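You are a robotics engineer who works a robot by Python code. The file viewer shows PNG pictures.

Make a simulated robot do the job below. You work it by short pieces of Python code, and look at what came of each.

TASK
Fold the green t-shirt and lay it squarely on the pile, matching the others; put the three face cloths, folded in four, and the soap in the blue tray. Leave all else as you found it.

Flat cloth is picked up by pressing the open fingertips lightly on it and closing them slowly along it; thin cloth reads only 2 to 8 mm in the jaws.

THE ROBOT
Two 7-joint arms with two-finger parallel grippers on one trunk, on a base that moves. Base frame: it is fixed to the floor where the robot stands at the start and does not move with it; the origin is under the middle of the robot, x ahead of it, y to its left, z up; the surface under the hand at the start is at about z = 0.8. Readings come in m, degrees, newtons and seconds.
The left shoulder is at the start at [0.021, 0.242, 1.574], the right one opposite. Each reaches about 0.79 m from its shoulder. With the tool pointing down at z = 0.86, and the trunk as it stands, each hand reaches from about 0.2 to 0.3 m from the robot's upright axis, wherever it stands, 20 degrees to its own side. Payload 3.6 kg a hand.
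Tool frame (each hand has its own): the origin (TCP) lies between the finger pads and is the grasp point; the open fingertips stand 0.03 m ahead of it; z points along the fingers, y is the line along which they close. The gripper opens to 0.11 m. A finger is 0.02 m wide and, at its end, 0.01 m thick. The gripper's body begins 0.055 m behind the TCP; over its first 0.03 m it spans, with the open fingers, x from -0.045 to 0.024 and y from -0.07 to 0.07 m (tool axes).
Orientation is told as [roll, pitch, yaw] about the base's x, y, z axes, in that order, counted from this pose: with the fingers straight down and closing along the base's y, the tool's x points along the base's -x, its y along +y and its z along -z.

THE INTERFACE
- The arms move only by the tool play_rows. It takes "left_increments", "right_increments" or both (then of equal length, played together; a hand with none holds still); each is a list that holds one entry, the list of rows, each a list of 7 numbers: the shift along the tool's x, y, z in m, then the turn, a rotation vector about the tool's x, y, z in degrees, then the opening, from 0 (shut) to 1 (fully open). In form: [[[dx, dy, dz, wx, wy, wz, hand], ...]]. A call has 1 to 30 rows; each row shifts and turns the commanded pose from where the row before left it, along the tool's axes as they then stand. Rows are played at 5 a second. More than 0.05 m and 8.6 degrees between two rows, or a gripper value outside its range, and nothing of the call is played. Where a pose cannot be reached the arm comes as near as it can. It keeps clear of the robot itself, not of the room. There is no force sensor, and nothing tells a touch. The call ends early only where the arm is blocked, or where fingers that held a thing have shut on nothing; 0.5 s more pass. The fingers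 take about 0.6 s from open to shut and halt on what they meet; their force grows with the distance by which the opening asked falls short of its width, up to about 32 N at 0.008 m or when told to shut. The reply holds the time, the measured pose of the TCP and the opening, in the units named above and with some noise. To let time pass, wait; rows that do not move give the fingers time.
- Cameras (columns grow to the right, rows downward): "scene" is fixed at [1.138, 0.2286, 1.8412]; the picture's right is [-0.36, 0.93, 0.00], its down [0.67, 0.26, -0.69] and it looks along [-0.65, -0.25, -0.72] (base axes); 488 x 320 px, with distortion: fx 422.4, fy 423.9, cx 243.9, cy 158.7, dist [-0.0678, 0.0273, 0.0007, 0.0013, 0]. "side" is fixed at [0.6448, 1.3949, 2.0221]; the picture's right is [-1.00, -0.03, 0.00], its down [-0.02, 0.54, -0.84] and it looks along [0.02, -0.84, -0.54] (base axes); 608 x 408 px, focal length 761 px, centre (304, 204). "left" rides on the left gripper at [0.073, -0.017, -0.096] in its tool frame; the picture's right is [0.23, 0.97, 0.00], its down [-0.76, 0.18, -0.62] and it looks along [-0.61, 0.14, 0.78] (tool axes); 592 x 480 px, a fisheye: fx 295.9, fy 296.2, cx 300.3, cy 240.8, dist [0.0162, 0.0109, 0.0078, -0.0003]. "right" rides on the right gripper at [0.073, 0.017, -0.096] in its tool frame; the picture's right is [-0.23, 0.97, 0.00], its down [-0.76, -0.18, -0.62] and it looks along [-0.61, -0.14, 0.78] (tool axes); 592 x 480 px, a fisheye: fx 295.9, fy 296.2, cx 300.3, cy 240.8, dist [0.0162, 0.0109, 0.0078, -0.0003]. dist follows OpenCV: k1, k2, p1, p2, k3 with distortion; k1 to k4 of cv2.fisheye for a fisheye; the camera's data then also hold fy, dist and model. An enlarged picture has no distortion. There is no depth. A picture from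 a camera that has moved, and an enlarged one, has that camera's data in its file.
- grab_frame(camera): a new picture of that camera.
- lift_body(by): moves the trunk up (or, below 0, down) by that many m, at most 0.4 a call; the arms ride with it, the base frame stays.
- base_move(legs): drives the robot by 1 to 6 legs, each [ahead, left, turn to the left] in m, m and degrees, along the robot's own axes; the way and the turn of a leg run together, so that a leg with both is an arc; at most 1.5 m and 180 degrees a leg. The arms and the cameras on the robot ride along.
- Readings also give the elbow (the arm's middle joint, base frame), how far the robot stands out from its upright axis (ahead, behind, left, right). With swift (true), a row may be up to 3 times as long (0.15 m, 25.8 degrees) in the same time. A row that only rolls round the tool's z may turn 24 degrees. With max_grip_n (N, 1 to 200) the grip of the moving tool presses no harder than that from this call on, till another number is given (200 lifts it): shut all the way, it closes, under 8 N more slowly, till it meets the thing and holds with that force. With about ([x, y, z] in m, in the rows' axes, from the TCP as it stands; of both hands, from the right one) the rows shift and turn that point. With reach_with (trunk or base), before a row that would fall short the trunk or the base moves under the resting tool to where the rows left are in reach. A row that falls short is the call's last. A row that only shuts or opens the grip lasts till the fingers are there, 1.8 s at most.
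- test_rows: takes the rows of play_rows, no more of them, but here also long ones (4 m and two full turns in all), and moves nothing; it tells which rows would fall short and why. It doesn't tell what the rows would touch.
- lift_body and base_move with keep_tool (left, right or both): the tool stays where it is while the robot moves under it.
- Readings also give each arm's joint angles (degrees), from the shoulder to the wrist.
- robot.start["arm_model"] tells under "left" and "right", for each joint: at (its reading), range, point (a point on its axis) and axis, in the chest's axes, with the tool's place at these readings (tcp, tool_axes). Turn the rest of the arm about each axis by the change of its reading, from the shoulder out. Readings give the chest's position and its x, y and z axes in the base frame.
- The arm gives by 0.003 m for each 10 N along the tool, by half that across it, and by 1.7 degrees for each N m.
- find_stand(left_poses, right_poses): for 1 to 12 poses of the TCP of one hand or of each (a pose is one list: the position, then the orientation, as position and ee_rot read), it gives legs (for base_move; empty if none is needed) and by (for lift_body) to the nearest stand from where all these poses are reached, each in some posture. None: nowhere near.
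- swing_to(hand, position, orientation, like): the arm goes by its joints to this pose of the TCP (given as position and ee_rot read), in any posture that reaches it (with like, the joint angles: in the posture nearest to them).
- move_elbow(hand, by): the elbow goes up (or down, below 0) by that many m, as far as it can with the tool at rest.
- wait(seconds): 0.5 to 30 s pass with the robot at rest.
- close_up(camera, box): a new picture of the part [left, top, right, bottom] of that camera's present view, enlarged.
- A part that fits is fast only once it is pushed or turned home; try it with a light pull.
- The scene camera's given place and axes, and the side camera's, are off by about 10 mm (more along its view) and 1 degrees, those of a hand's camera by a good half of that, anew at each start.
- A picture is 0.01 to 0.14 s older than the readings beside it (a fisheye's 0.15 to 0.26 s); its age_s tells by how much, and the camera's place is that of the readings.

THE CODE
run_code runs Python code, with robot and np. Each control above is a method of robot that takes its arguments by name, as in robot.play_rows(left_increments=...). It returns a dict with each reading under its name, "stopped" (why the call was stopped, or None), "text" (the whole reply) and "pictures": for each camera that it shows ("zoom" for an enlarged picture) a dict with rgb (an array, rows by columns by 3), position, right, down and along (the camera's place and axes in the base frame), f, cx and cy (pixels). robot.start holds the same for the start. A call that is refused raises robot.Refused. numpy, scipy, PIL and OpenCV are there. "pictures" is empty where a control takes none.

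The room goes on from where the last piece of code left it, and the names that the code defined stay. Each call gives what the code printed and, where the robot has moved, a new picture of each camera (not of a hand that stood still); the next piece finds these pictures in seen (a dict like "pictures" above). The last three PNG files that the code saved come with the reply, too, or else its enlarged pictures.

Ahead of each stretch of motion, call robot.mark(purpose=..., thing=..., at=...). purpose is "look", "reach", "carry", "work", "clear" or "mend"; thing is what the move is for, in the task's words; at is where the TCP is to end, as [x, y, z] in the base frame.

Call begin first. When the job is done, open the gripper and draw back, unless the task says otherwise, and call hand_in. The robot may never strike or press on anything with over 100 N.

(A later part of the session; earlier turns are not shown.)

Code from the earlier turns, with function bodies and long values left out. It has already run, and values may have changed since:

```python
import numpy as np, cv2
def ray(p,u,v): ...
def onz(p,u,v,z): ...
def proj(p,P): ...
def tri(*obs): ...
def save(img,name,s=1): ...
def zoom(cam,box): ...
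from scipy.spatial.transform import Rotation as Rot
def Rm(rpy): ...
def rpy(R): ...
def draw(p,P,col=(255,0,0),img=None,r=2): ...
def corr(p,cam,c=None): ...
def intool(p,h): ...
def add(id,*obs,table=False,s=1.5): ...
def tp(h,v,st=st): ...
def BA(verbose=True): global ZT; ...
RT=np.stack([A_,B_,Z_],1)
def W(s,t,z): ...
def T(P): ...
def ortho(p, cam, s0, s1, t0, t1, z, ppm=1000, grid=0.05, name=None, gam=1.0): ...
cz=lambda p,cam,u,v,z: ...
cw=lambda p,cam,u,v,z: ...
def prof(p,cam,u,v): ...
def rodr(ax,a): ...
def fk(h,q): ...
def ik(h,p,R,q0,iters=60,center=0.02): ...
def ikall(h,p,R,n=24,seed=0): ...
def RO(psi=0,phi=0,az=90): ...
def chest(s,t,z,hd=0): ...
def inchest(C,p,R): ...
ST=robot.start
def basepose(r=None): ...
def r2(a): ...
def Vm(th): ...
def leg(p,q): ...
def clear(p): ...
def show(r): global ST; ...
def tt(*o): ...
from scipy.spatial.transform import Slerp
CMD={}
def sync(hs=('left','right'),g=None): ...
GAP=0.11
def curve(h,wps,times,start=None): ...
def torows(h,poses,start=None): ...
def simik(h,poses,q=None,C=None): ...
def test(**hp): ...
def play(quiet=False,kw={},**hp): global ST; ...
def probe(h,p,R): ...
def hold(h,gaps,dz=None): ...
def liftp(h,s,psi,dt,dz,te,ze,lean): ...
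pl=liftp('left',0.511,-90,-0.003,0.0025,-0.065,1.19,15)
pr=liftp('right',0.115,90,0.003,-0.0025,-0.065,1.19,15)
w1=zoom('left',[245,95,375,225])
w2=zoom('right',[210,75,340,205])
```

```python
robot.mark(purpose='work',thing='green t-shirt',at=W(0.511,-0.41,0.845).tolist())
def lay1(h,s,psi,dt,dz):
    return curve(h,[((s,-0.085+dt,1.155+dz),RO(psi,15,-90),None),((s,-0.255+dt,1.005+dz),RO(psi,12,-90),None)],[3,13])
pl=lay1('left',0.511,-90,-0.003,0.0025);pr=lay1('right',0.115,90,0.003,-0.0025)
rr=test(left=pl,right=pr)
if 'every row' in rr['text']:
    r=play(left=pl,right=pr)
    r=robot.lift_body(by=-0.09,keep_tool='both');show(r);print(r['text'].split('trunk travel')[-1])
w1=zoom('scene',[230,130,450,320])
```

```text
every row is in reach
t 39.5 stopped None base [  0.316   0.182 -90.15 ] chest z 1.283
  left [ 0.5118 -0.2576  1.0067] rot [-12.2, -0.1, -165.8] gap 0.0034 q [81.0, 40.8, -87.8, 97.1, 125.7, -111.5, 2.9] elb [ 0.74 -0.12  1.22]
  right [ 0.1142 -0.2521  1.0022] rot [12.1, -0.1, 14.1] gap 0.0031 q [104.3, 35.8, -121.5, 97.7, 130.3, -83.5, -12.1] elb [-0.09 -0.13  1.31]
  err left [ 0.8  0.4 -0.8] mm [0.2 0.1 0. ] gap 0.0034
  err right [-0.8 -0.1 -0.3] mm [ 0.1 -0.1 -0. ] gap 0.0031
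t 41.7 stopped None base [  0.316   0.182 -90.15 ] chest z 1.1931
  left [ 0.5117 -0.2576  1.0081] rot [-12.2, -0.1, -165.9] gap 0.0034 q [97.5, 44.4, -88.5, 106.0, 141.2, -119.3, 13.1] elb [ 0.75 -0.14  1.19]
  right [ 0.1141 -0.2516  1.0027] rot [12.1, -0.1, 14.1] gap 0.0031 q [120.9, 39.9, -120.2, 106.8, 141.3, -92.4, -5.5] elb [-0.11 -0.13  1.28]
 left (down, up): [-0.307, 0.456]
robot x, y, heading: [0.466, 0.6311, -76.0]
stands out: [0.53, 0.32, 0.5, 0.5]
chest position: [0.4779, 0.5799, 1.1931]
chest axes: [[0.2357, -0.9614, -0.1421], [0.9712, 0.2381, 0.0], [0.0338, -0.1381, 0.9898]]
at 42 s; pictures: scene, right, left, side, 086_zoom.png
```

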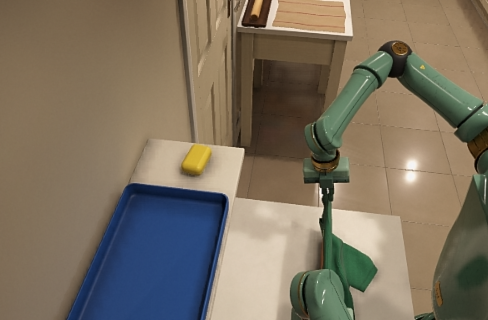

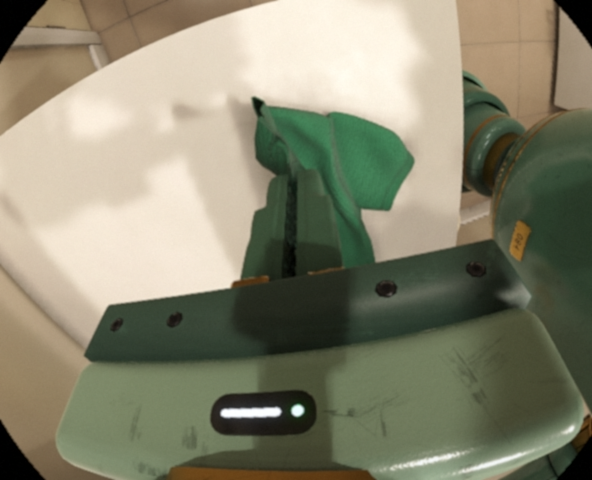

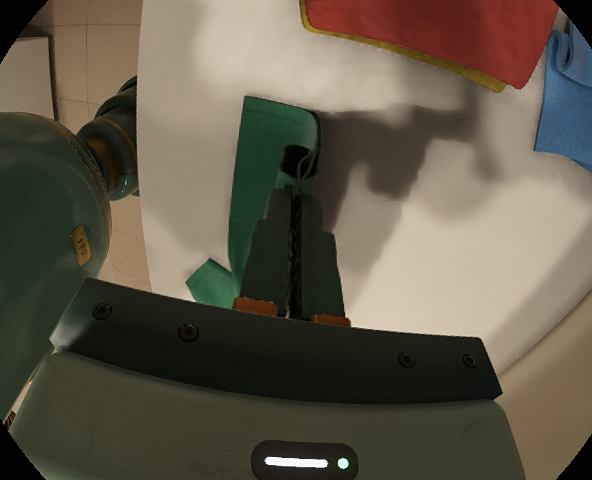

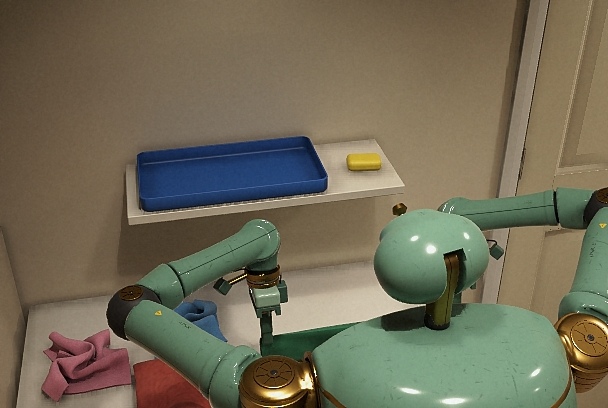

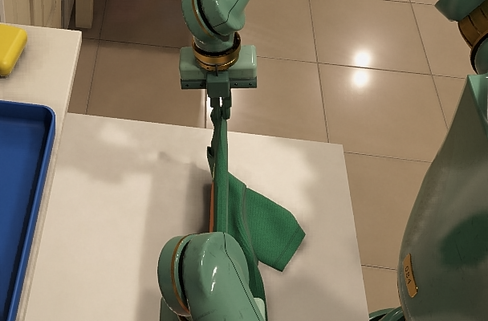

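```python
sync()
print(cz(seen['left'],'left',244,96,0.803),cz(seen['right'],'right',414,160,0.80),cz(seen['right'],'right',389,210,0.80))
def lay2(h,s,psi,dt,dz,te,lean):
    return curve(h,[((s,te+0.025+dt,0.885+dz),RO(psi,lean,-90),None),((s,te+dt,0.846+dz),RO(psi,lean,-90),None)],[8,12])
for te,lean in ((-0.41,10),(-0.41,5),(-0.42,5),(-0.42,10)):
    pl=lay2('left',0.511,-90,-0.003,0.0025,te,lean);pr=lay2('right',0.115,90,0.003,-0.0025,te,lean)
    print(te,lean);rr=test(left=pl,right=pr)
```

```text
[ 0.5243 -0.1532  0.803 ] [ 0.2163 -0.0761  0.8   ] [ 0.2804 -0.1179  0.8   ]
-0.41 10
every row is in reach
-0.41 5
every row is in reach
-0.42 5
every row is in reach
-0.42 10
every row is in reach
at 42 s; pictures: scene, side
```

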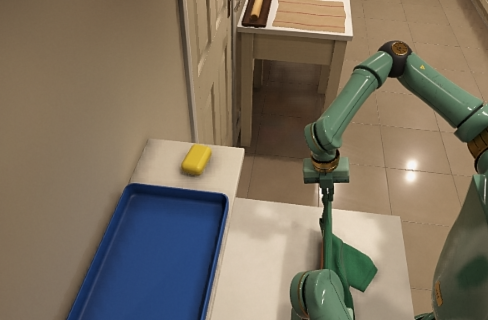

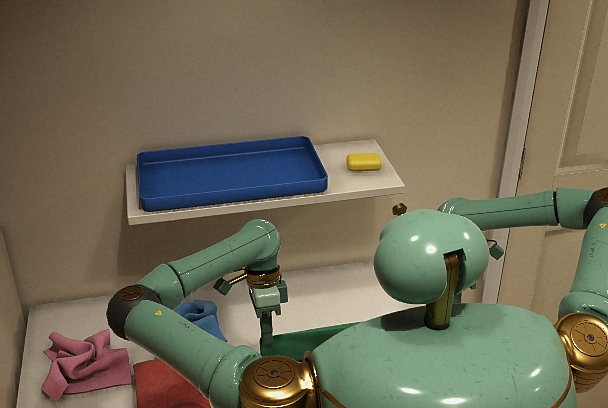

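```python
def lay2(h,s,psi,dt,dz,te,lean):
    return curve(h,[((s,te+0.02+dt,0.876+dz),RO(psi,lean,-90),None),((s,te+dt,0.844+dz),RO(psi,lean,-90),None)],[9,13])
pl=lay2('left',0.511,-90,-0.003,0.0025,-0.405,6);pr=lay2('right',0.113,90,0.003,-0.0025,-0.405,6)
r=play(left=pl,right=pr)
w1=zoom('scene',[210,170,430,320])
```

```text
t 45.1 stopped None base [  0.316   0.182 -90.15 ] chest z 1.1931
  left [ 0.5114 -0.4086  0.8459] rot [-6.0, 0.3, -165.7] gap 0.0034 q [77.8, 21.4, -80.5, 54.4, 108.9, -103.5, -24.7] elb [ 0.64 -0.18  1.09]
  right [ 0.1139 -0.4017  0.8408] rot [6.0, 0.0, 14.1] gap 0.0031 q [91.5, 20.2, -112.9, 55.7, 127.2, -83.8, -32.7] elb [-0.01 -0.19  1.14]
  err left [ 0.4 -0.6 -0.6] mm [ 0.  -0.3  0.1] gap 0.0034
  err right [ 0.9  0.3 -0.7] mm [-0.   0.  -0.1] gap 0.0031
at 45 s; pictures: scene, right, left, side, 094_zoom.png
```

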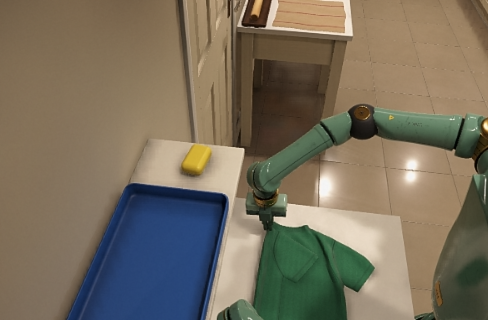

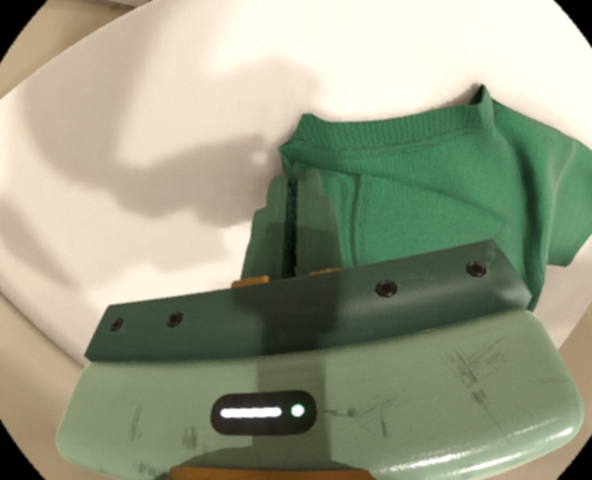

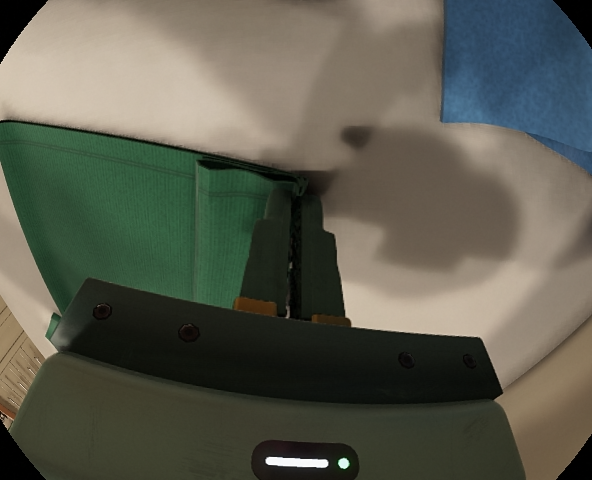

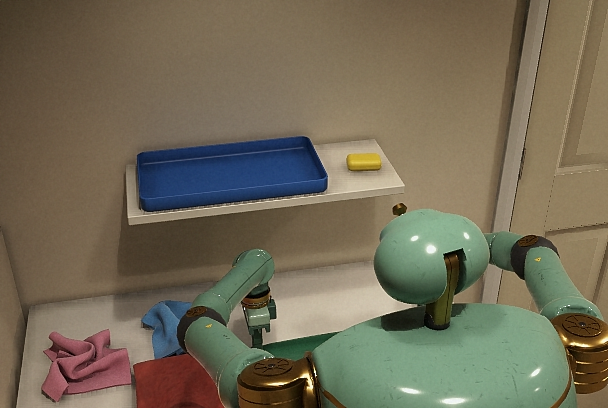

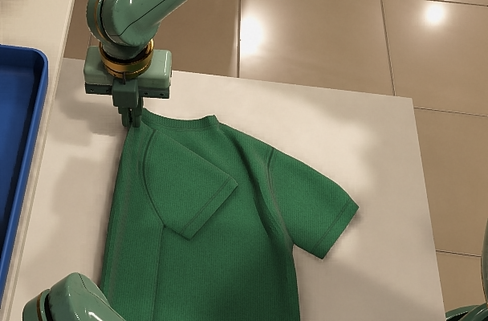

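```python
robot.mark(purpose='clear',thing='green t-shirt',at=W(0.511,-0.405,0.88).tolist())
def rel(h,s,psi,dt,dz,s2,t2):
    return curve(h,[((s,-0.406+dt,0.846+dz),None,0.018),((s,-0.41+dt,0.862+dz),RO(psi,3,-90),0.022),((s,-0.385+dt,0.895+dz),RO(psi),0.03)],[2,4,6])
pl=rel('left',0.511,-90,-0.003,0.0025,0,0);pr=rel('right',0.113,90,0.003,-0.0025,0,0)
r=play(left=pl,right=pr,quiet=True)
robot.mark(purpose='reach',thing='green t-shirt',at=W(0.51,-0.175,0.835).tolist())
pl=curve('left',[((0.511,-0.19,0.93),RO(-90),0.035)],[9]);pr=curve('right',[((0.19,-0.12,0.93),RO(90),0.035)],[9])
r=play(left=pl,right=pr)
w1=zoom('scene',[210,170,430,320])
ortho(w1,'scene',0.0,0.42,-0.48,0.0,0.803,ppm=1800,name='a.png')
ortho(seen['left'],'left',0.25,0.62,-0.48,0.0,0.806,ppm=1800,name='b.png',gam=0.7);
```

```text
err left [ 1.  -0.4 -1.3] mm [-0.2 -0.2  0.1] gap 0.03
  err right [ 0.5 -0.3 -0.4] mm [-0.  -0.2 -0.1] gap 0.0305
t 49.6 stopped None base [  0.316   0.182 -90.15 ] chest z 1.191
  left [ 0.5109 -0.1901  0.9291] rot [0.1, 0.1, -165.7] gap 0.036 q [83.4, 52.6, -87.9, 129.7, 110.9, -107.2, 21.9] elb [ 0.79 -0.1   1.13]
  right [ 0.1896 -0.12    0.9289] rot [0.0, 0.1, 14.0] gap 0.0334 q [116.5, 28.9, -124.6, 138.6, 101.4, -72.2, 36.9] elb [-0.06 -0.16  1.26]
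  err left [-0.1 -0.1 -0.9] mm [-0.1 -0.1  0.1] gap 0.036
  err right [-0.4  0.  -1.1] mm [ 0.   0.1 -0.1] gap 0.0334
at 50 s; pictures: scene, right, left, side, a.png, b.png
```

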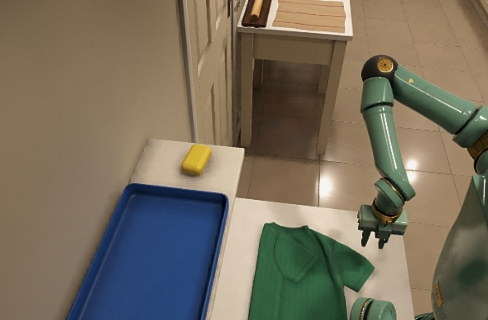

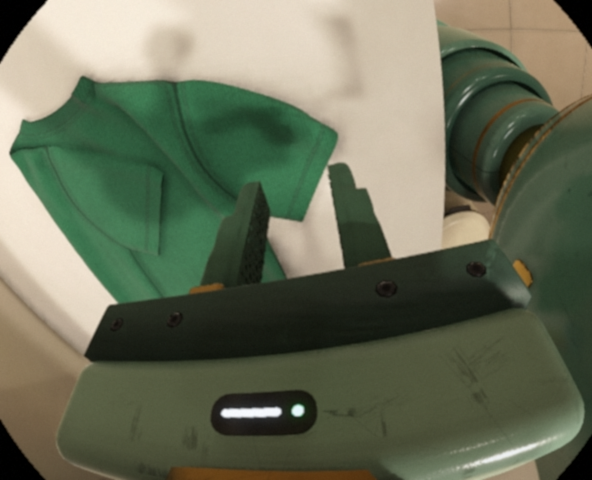

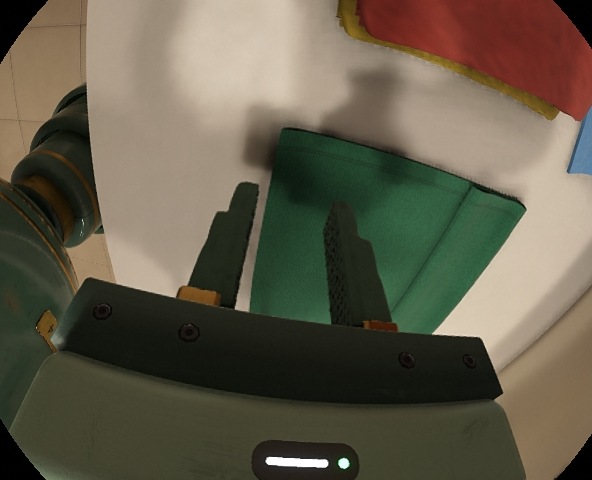

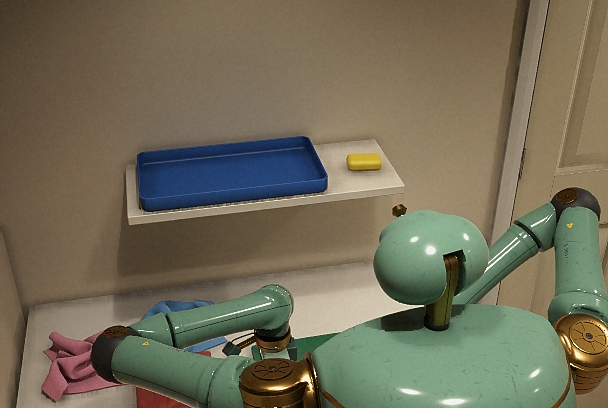

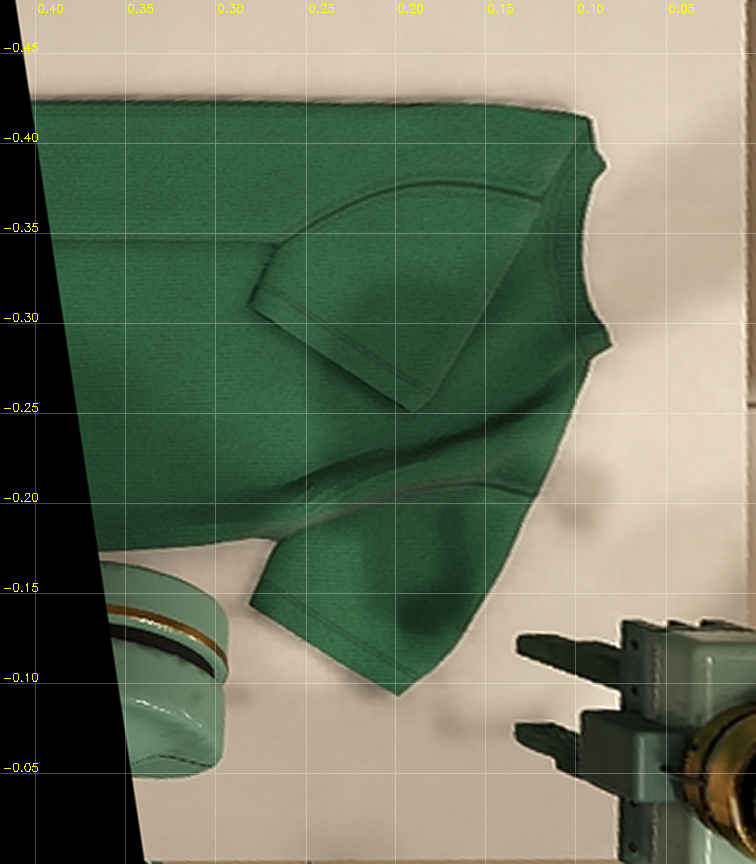

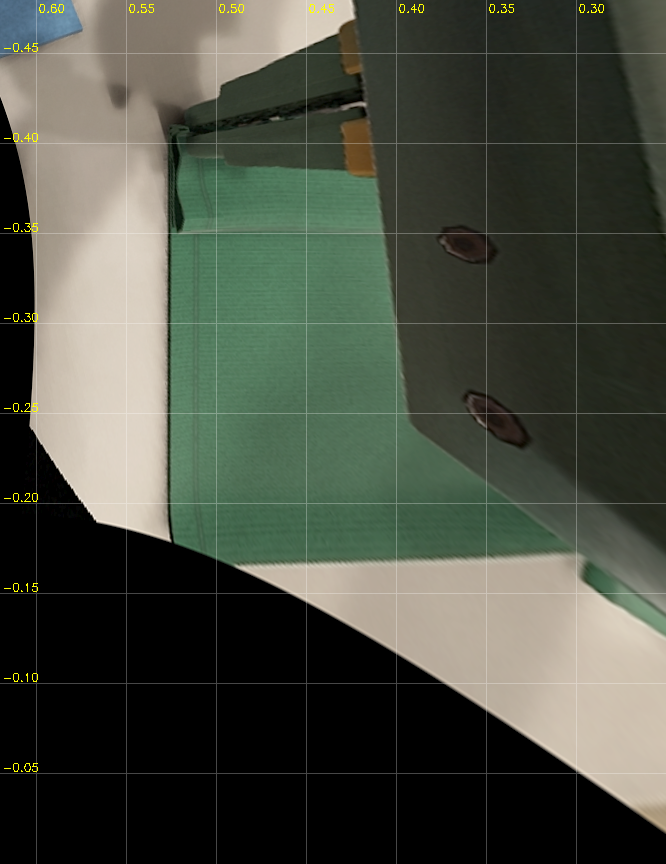

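```python
def grab(cam): return robot.grab_frame(camera=cam)['pictures'][cam]
w2=zoom('left',[240,90,560,340]);w3=zoom('right',[0,50,360,310])
ortho(w2,'left',0.3,0.62,-0.48,-0.05,0.805,ppm=2000,name='a.png',gam=0.7)
ortho(w3,'right',0.03,0.42,-0.48,-0.05,0.801,ppm=2000,name='b.png',gam=0.8);
```

```text
at 50 s; pictures: a.png, b.png
```

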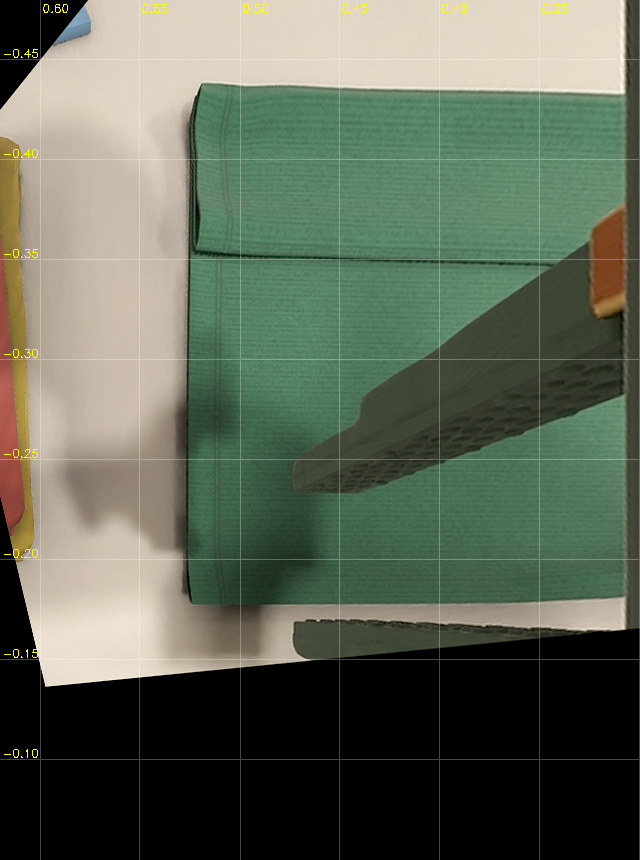

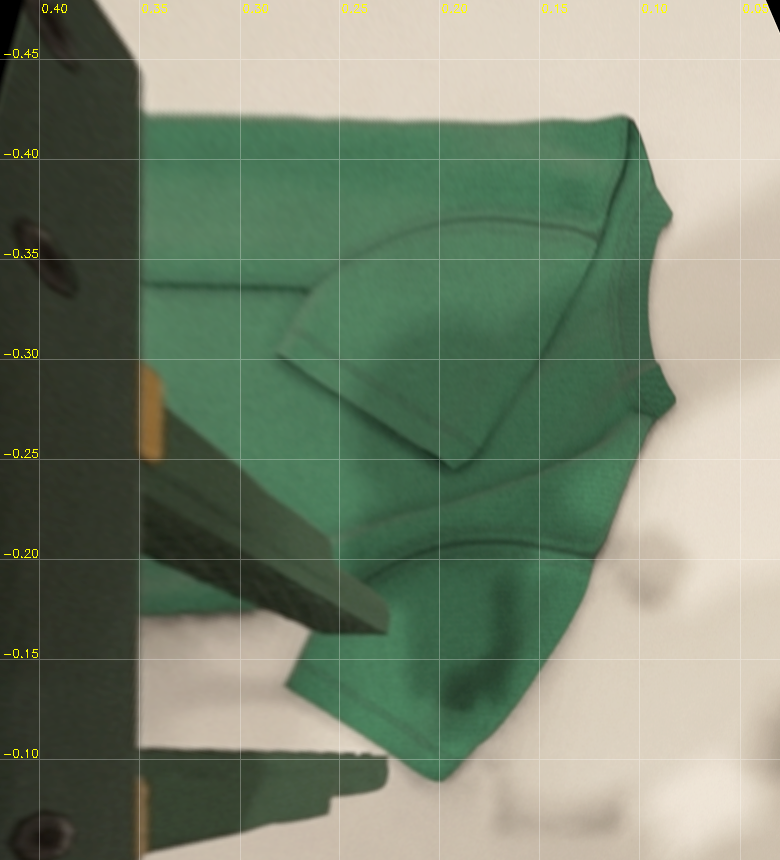

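```python
def press_fix(hs,want=0.0028):
    """z to command so that the give is 'want'"""
    return {h:ST[h+'_position'][2]-want for h in hs}
def pinch(h,z,n=8,still=0,g0=None,gend=0.004):
    """close over n rows; 'still' = table direction vector of the finger that stays put (or 0)"""
    p,R,g=CMD[h];g0=g*GAP;out=[]
    for i in range(1,n+1):
        gi=g0*(1-i/n);q=p.copy();q[2]=z+(1e-4 if i%2 else 0)
        if np.ndim(still): q=q+RT@np.array(still)*(g0-max(gi,gend))/2
        out.append((q,R,gi/GAP))
    return out+[out[-1]]
pl=curve('left',[((0.511,-0.202,0.85),None,0.035),((0.511,-0.202,0.8325),None,None)],[5,8]);pr=curve('right',[((0.202,-0.113,0.85),None,0.035),((0.202,-0.113,0.8275),None,None)],[5,8])
r=play(left=pl,right=pr,quiet=True)
e={h:ST[h+'_position'][2]-CMD[h][0][2] for h in CMD}
if min(e.values())>0.001:
    z=press_fix(CMD);print(z)
    r=play(left=pinch('left',z['left'],still=(0,-1,0)),right=pinch('right',z['right'],still=(0,-1,0)))
w1=zoom('left',[170,110,420,270]);w2=zoom('right',[170,90,420,250])
```

```text
err left [-0.2 -0.6  2.8] mm [-0.3 -0.2  0.1] gap 0.0346
  err right [ 0.7 -0.2  3.8] mm [ 0.   0.1 -0. ] gap 0.0334
{'left': 0.8325, 'right': 0.8285}
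t 58.3 stopped None base [  0.316   0.182 -90.15 ] chest z 1.1914
  left [ 0.5109 -0.2168  0.8353] rot [0.0, 0.1, -165.9] gap 0.0036 q [70.6, 48.0, -88.7, 116.1, 94.5, -97.5, 10.0] elb [ 0.77 -0.1   1.08]
  right [ 0.2027 -0.1261  0.8313] rot [0.1, -0.1, 14.1] gap 0.0046 q [100.4, 23.4, -129.7, 127.4, 84.6, -68.9, 38.7] elb [-0.03 -0.18  1.18]
  err left [-0.1  0.7  2.8] mm [-0.  -0.1 -0. ] gap 0.0036
  err right [0.7 2.4 2.8] mm [ 0.1 -0.1 -0. ] gap 0.0046
at 58 s; pictures: scene, right, left, side, 104_zoom.png, 105_zoom.png
```

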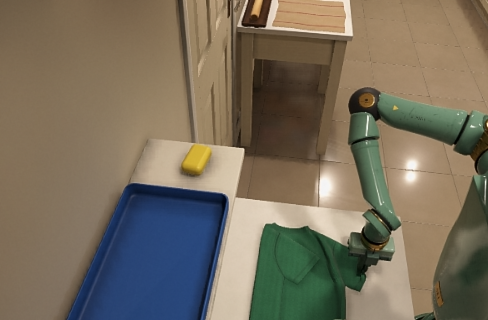

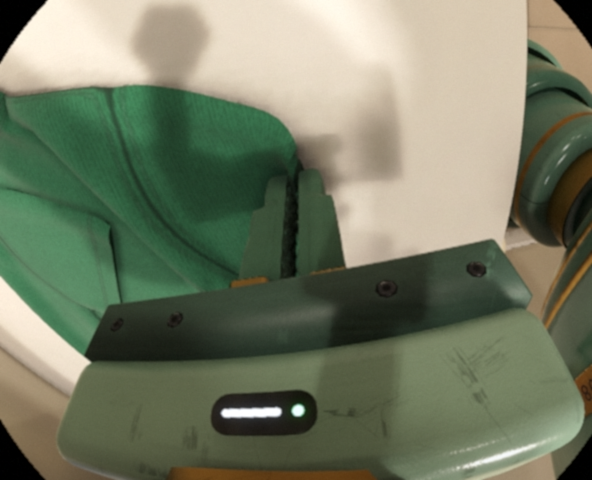

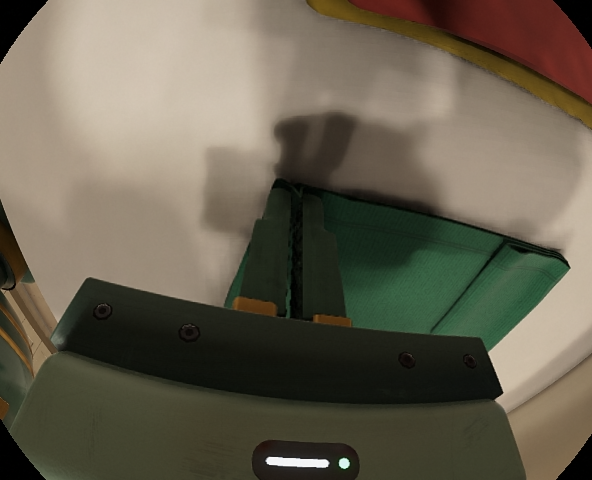

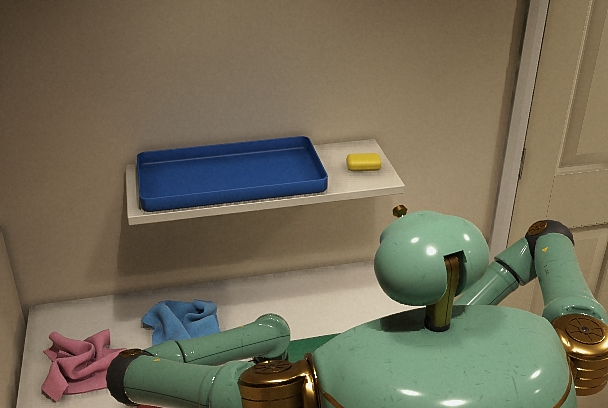

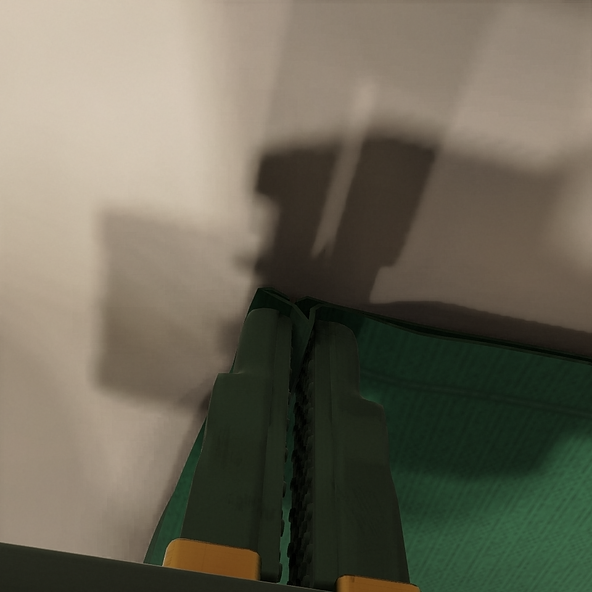

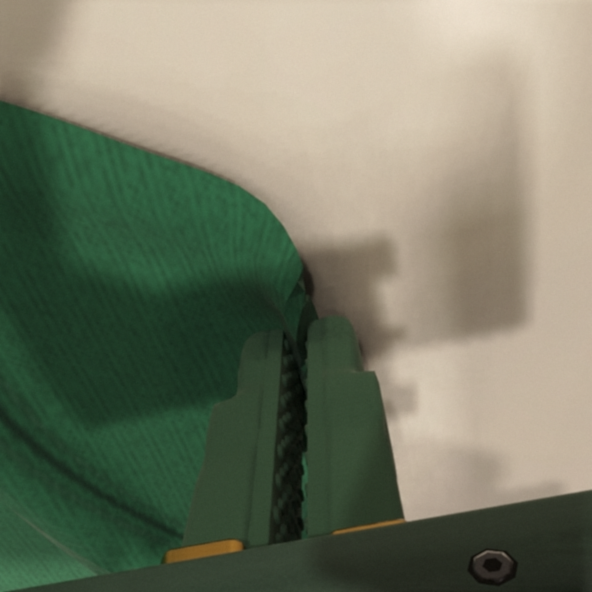

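```python
def tipnow(h): return T(CMD[h][0]+0.03*CMD[h][1][:,2])
def arc(h,end,height,R1,n,g=None,skew=0.0):
    a=tipnow(h);e=np.array(end,float);sl=Slerp([0,1],Rot.from_matrix([CMD[h][1],R1]));out=[]
    for i in range(1,n+1):
        u=i/n;u=0.5*u+0.5*(3*u*u-2*u**3)
        th=np.pi*u;x=(1-np.cos(th))/2;x=0.75*x+0.25*u
        p=a+(e-a)*x;p[2]+=height*np.sin(th)
        R=sl(u).as_matrix();out.append((W(*p)-0.03*R[:,2],R,CMD[h][2] if g is None else g/GAP))
    return out
robot.mark(purpose='work',thing='green t-shirt',at=W(0.193,-0.385,0.852).tolist())
pl=arc('left',(0.511,-0.295,0.826),0.032,RO(-90,30,-90),16);pr=arc('right',(0.193,-0.373,0.826),0.092,RO(90,15,-90),16)
rr=test(left=pl,right=pr);simik('right',pr)
if 'every row' in rr['text']: r=play(left=pl,right=pr)
w1=zoom('scene',[210,170,430,320]);w2=zoom('left',[150,70,450,290])
```

```text
every row is in reach
    right 2 [ 0.201 -0.147  0.87 ] [ 100.   29. -119.  126.   98.  -78.   31.] err 0.000 0.0 elb [-0.06 -0.17  1.18] wr [ 0.2  -0.15  1.06]
    right 5 [ 0.199 -0.201  0.918] [ 101.   32. -110.  117.  115.  -87.   19.] err 0.000 0.0 elb [-0.07 -0.17  1.19] wr [ 0.2  -0.22  1.11]
    right 8 [ 0.197 -0.282  0.934] [  98.   28. -102.   96.  127.  -98.    5.] err 0.000 0.0 elb [-0.05 -0.17  1.18] wr [ 0.2  -0.31  1.12]
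    right 11 [ 0.194 -0.349  0.907] [  91.   20.  -96.   70.  129. -106.   -7.] err 0.000 0.0 elb [-0.01 -0.19  1.15] wr [ 0.19 -0.39  1.09]
    right 14 [ 0.193 -0.378  0.865] [  83.   11.  -89.   50.  125. -110.  -16.] err 0.000 0.0 elb [ 0.04 -0.19  1.11] wr [ 0.19 -0.43  1.05]
    right 15 [ 0.193 -0.381  0.855] [  82.    9.  -87.   45.  123. -111.  -19.] err 0.000 0.0 elb [ 0.05 -0.19  1.1 ] wr [ 0.19 -0.43  1.04]
t 62.0 stopped None base [  0.316   0.182 -90.15 ] chest z 1.1933
  left [ 0.5111 -0.3112  0.8504] rot [-29.6, 0.2, -165.8] gap 0.0022 q [79.7, 25.5, -90.6, 62.5, 138.9, -121.6, -10.2] elb [ 0.66 -0.17  1.1 ]
  right [ 0.1936 -0.381   0.8544] rot [14.9, -0.2, 14.5] gap 0.0043 q [92.0, 7.7, -115.6, 46.4, 141.9, -94.5, -27.8] elb [ 0.06 -0.2   1.14]
  err left [ 0.1 -1.2 -1.6] mm [-0.4 -0.2  0. ] gap 0.0022
  err right [ 0.6 -0.2 -0.6] mm [-0.1 -0.2  0.3] gap 0.0043
at 62 s; pictures: scene, right, left, side, 109_zoom.png, 110_zoom.png
```

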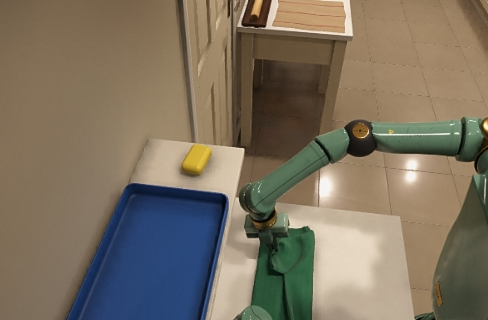

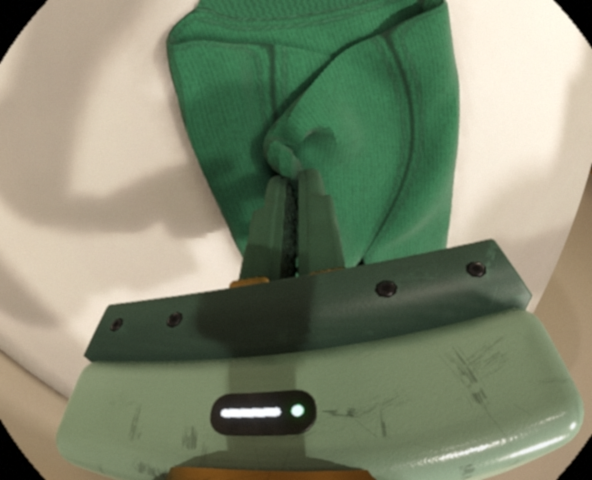

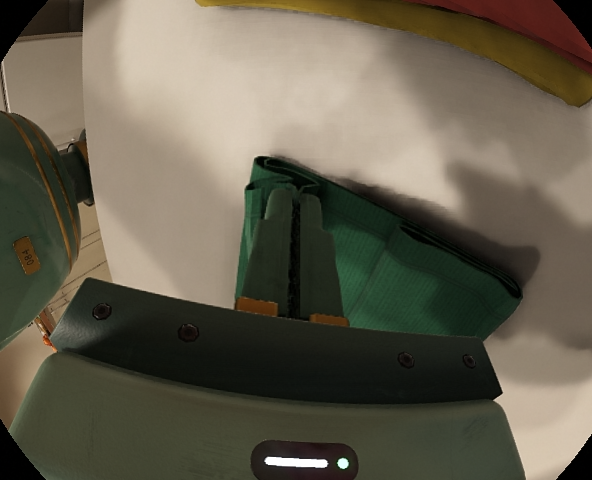

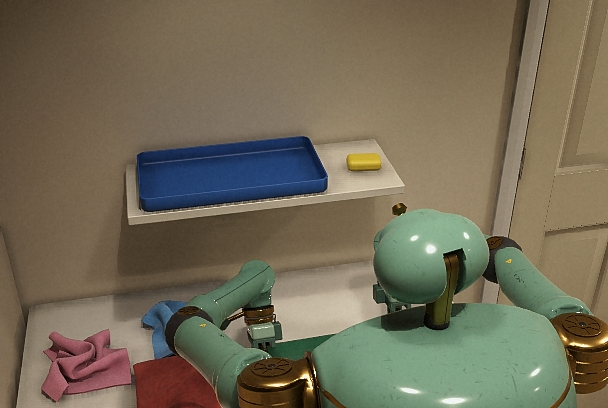

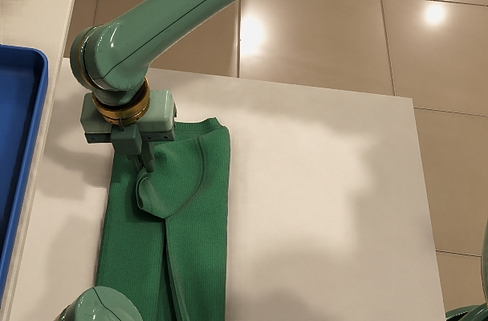

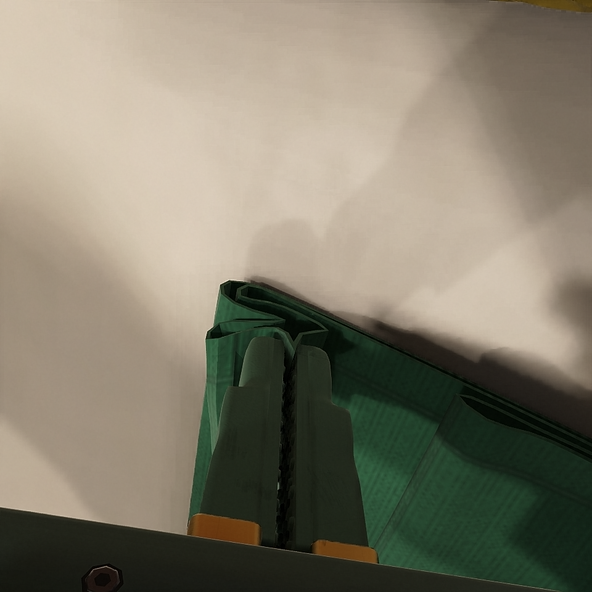

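```python
w2=zoom('left',[230,135,340,225]);w3=zoom('right',[230,90,370,220])
save((w2['rgb']/255.)**0.5*255,'a.png',1.7);save((w3['rgb']/255.)**0.7*255,'b.png',1.3)
ortho(w1,'scene',0.03,0.42,-0.48,-0.15,0.806,ppm=2000,name='c.png',gam=0.8)
print(cz(seen['left'],'left',255,158,0.81),cz(seen['left'],'left',522,295,0.81))
```

```text
[ 0.5216 -0.2603  0.81  ] [ 0.5213 -0.4209  0.81  ]
at 62 s; pictures: a.png, b.png, c.png
```

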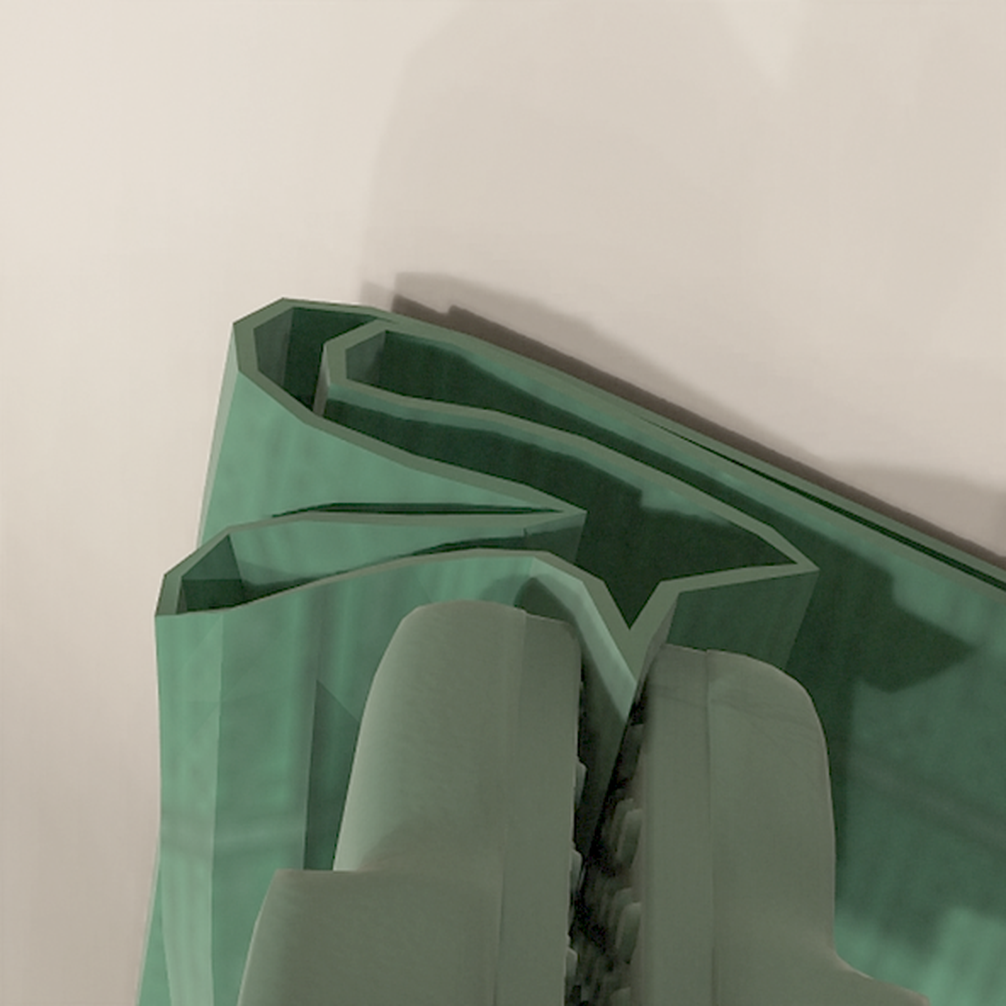

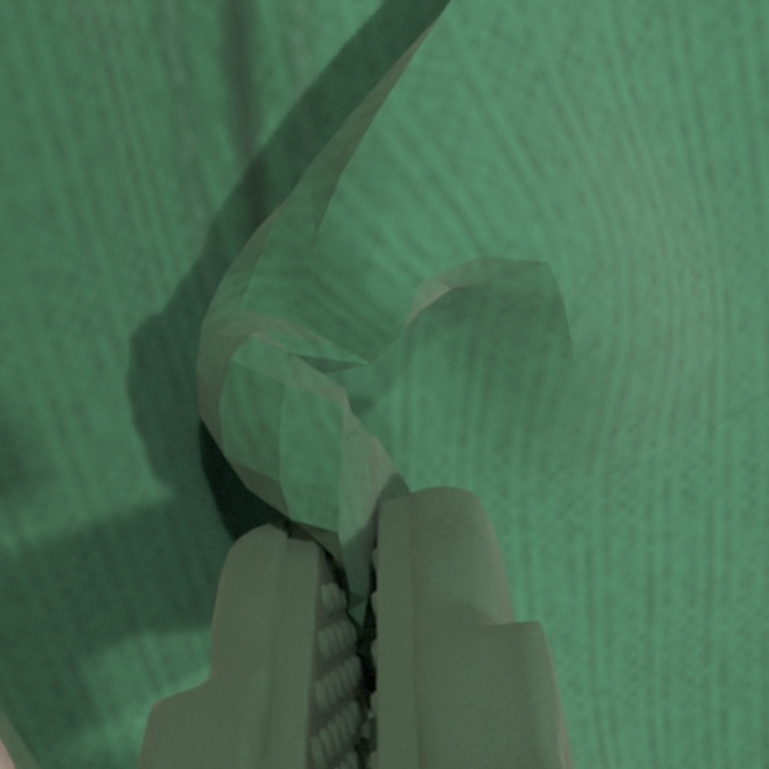

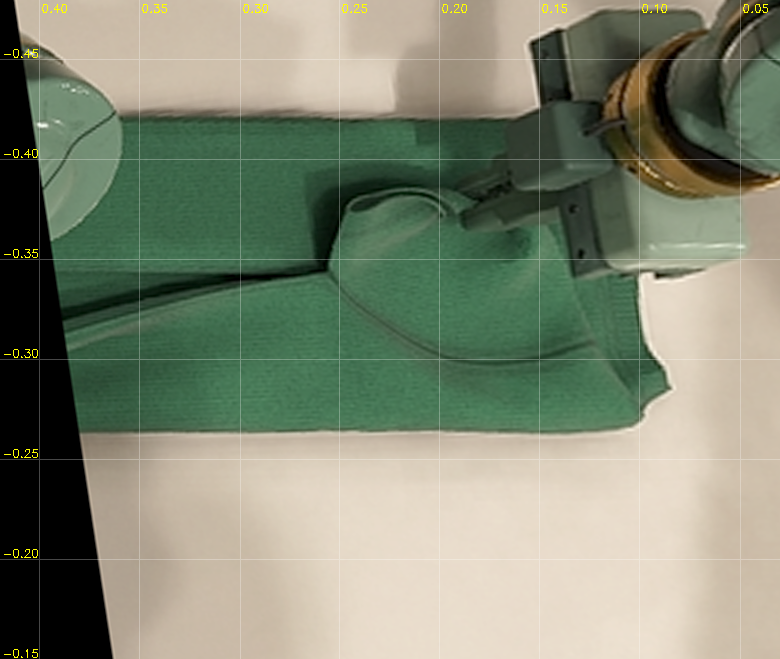

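```python
def tipcurve(h,wps,times,side=0):
    """like curve, but positions are of the fingertip; side: table direction of the finger meant (0 = between them)"""
    p,R,g=CMD[h]
    def off(R,g):
        o=0.03*R[:,2]
        if np.ndim(side):
            y=R[:,1]*np.sign(R[:,1]@(RT@np.array(side,float)));o=o+y*(max(g*GAP,0.003)/2+0.005)
        return o
    c=curve(h,wps,times,start=[p+off(R,g),R,g])
    return [(p-off(R,g),R,g) for p,R,g in c]
robot.mark(purpose='work',thing='green t-shirt',at=W(0.511,-0.365,0.88).tolist())
pl=tipcurve('left',[((0.511,-0.289,0.829),RO(-90,18,-90),0.018),((0.511,-0.305,0.821),RO(-90,4,-90),0.02),((0.511,-0.345,0.819),RO(-90,0),None),((0.511,-0.355,0.85),None,None)],[3,6,11,14],side=(0,1,0))
pr=tipcurve('right',[((0.193,-0.352,0.835),RO(90,10,-90),None),((0.193,-0.352,0.832),RO(90,4,-90),0.02),((0.193,-0.385,0.829),RO(90,0),None),((0.193,-0.39,0.855),None,None)],[3,6,11,14],side=(0,1,0))
rr=test(left=pl,right=pr)
if 'every row' in rr['text']: r=play(left=pl,right=pr)
w1=zoom('scene',[210,170,430,320]);w2=zoom('left',[100,70,450,290])
```

```text
every row is in reach
t 65.3 stopped None base [  0.316   0.182 -90.15 ] chest z 1.1933
  left [ 0.5112 -0.3705  0.8789] rot [0.3, 0.2, -165.7] gap 0.0182 q [79.5, 33.5, -83.0, 80.8, 106.3, -101.4, -10.9] elb [ 0.7  -0.15  1.11]
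  right [ 0.1928 -0.4053  0.8838] rot [-0.1, 0.0, 14.2] gap 0.0194 q [98.2, 14.3, -115.4, 63.0, 124.8, -79.7, -21.4] elb [ 0.02 -0.2   1.18]
  err left [ 0.2 -0.5 -1.1] mm [-0.3 -0.2  0.1] gap 0.0182
  err right [-0.2 -0.3 -1.2] mm [-0.1 -0.   0. ] gap 0.0194
at 65 s; pictures: scene, right, left, side, 116_zoom.png, 117_zoom.png
```

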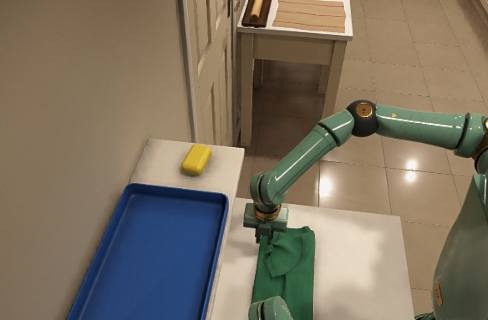

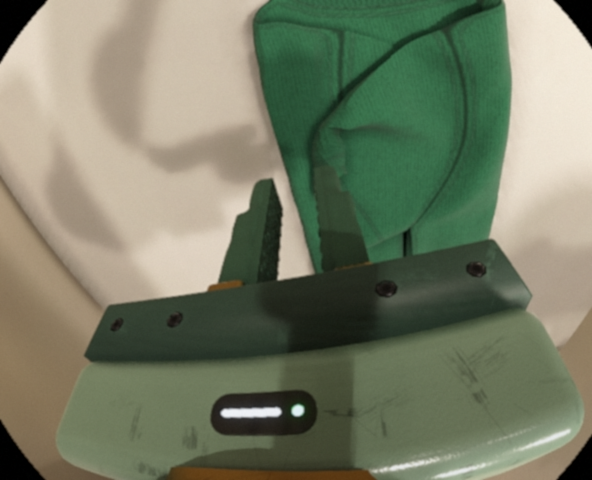

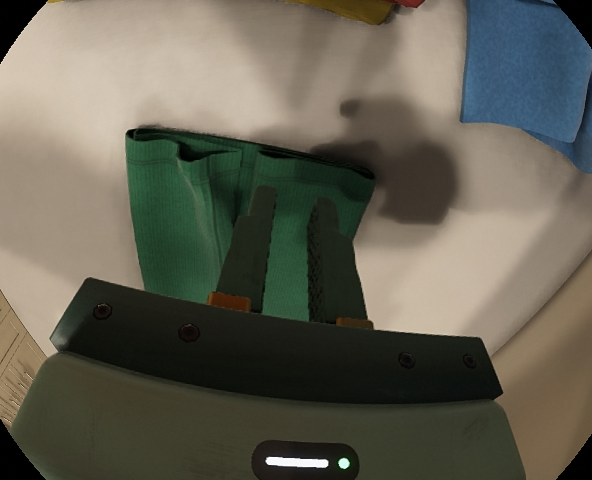

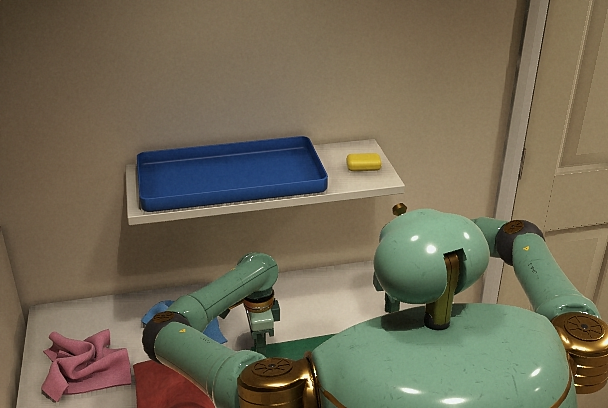

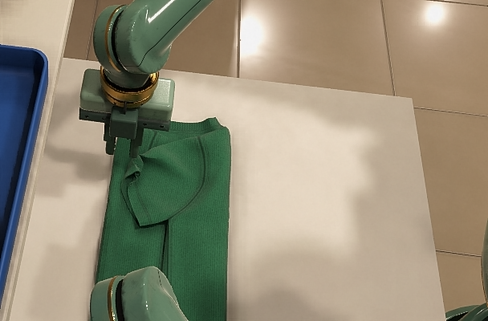

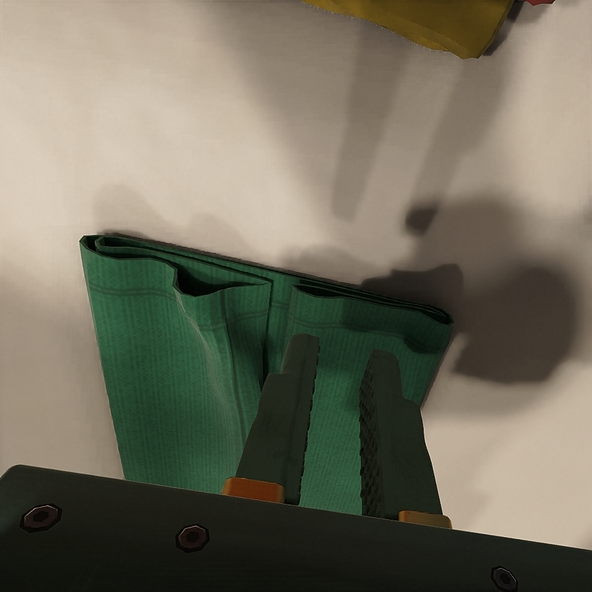

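```python
ortho(w1,'scene',0.03,0.42,-0.48,-0.2,0.806,ppm=2000,name='a.png',gam=0.8)
ortho(w2,'left',0.38,0.58,-0.48,-0.2,0.812,ppm=2500,name='b.png',gam=0.7)
w3=zoom('right',[230,0,530,270]);save(w3['rgb'],'c.png',1.4)
```

```text
at 65 s; pictures: a.png, b.png, c.png
```

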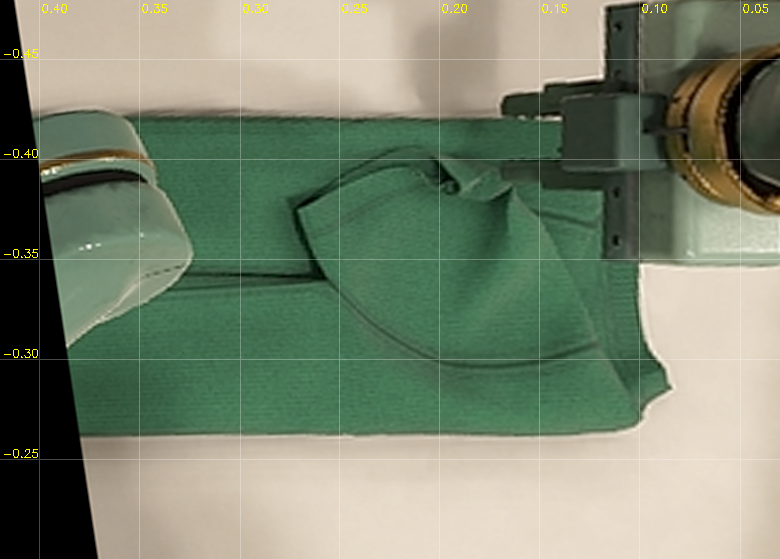

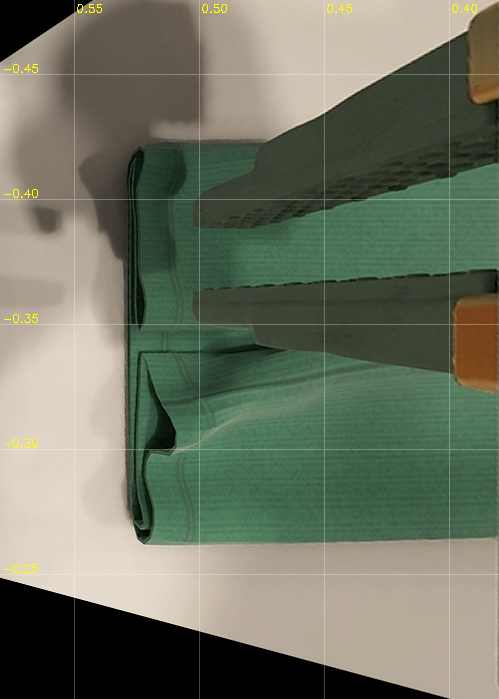

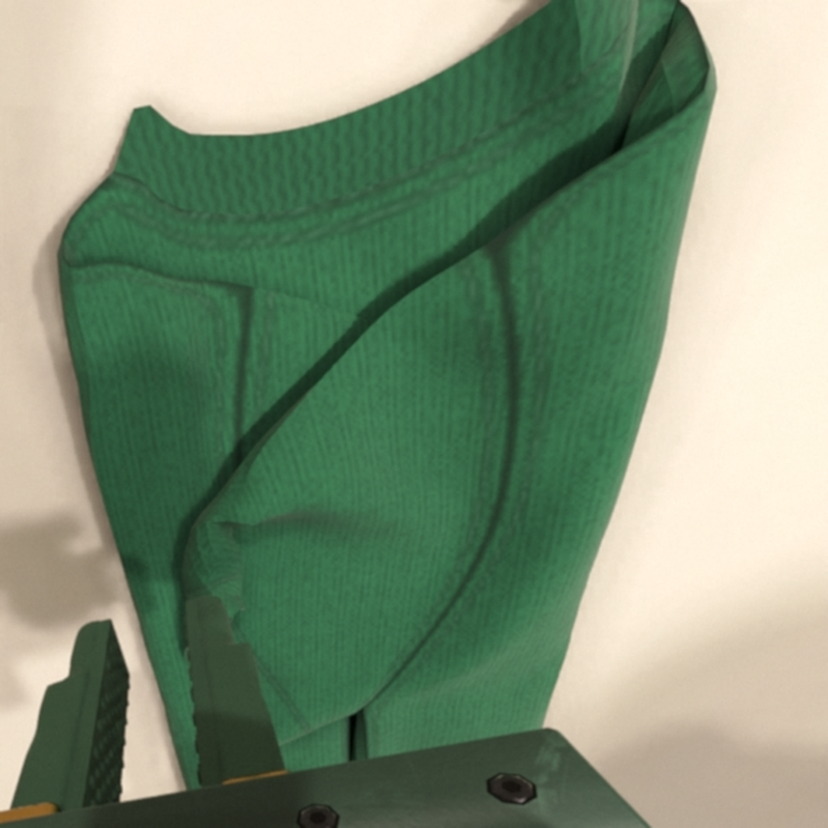

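```python
q=zoom('scene',[388,150,488,320]);save((q['rgb']/255.)**0.6*255,'a.png',2)
def ons(p,cam,u,v,s):
    o,d=ray(corr(p,cam),u,v);o=T(o);d=RT.T@d;return o+d*(s-o[0])/d[0]
sc=grab('scene')
print([ons(sc,'scene',u,v,0.316).round(3) for u,v in [(432,298),(436,272),(447,240),(462,205)]])
print(ST['chest position'],T(ST['chest position']))
```

```text
[array([0.316, 0.021, 0.881]), array([ 0.316, -0.008,  0.997]), array([ 0.316, -0.026,  1.12 ]), array([ 0.316, -0.036,  1.231])]
[0.4779, 0.5798, 1.1933] [0.3149 0.1293 1.1933]
at 65 s; pictures: a.png
```

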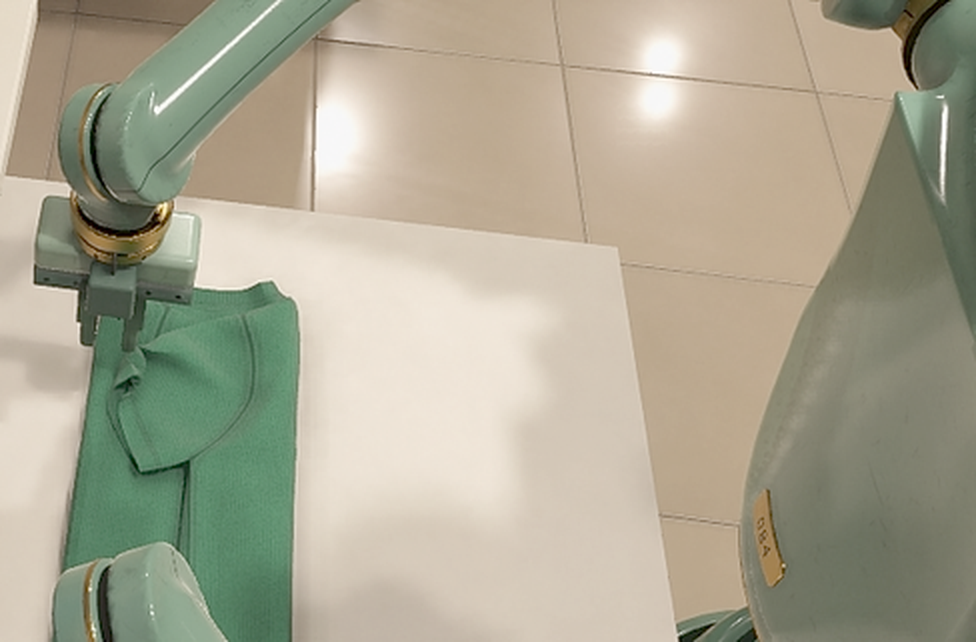

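```python
q=zoom('scene',[245,225,315,285]);save((q['rgb']/255.)**0.6*255,'a.png',1.8)
q=zoom('right',[290,110,400,250]);save((q['rgb']/255.)**0.7*255,'b.png',1.4)
```

```text
at 65 s; pictures: a.png, b.png
```

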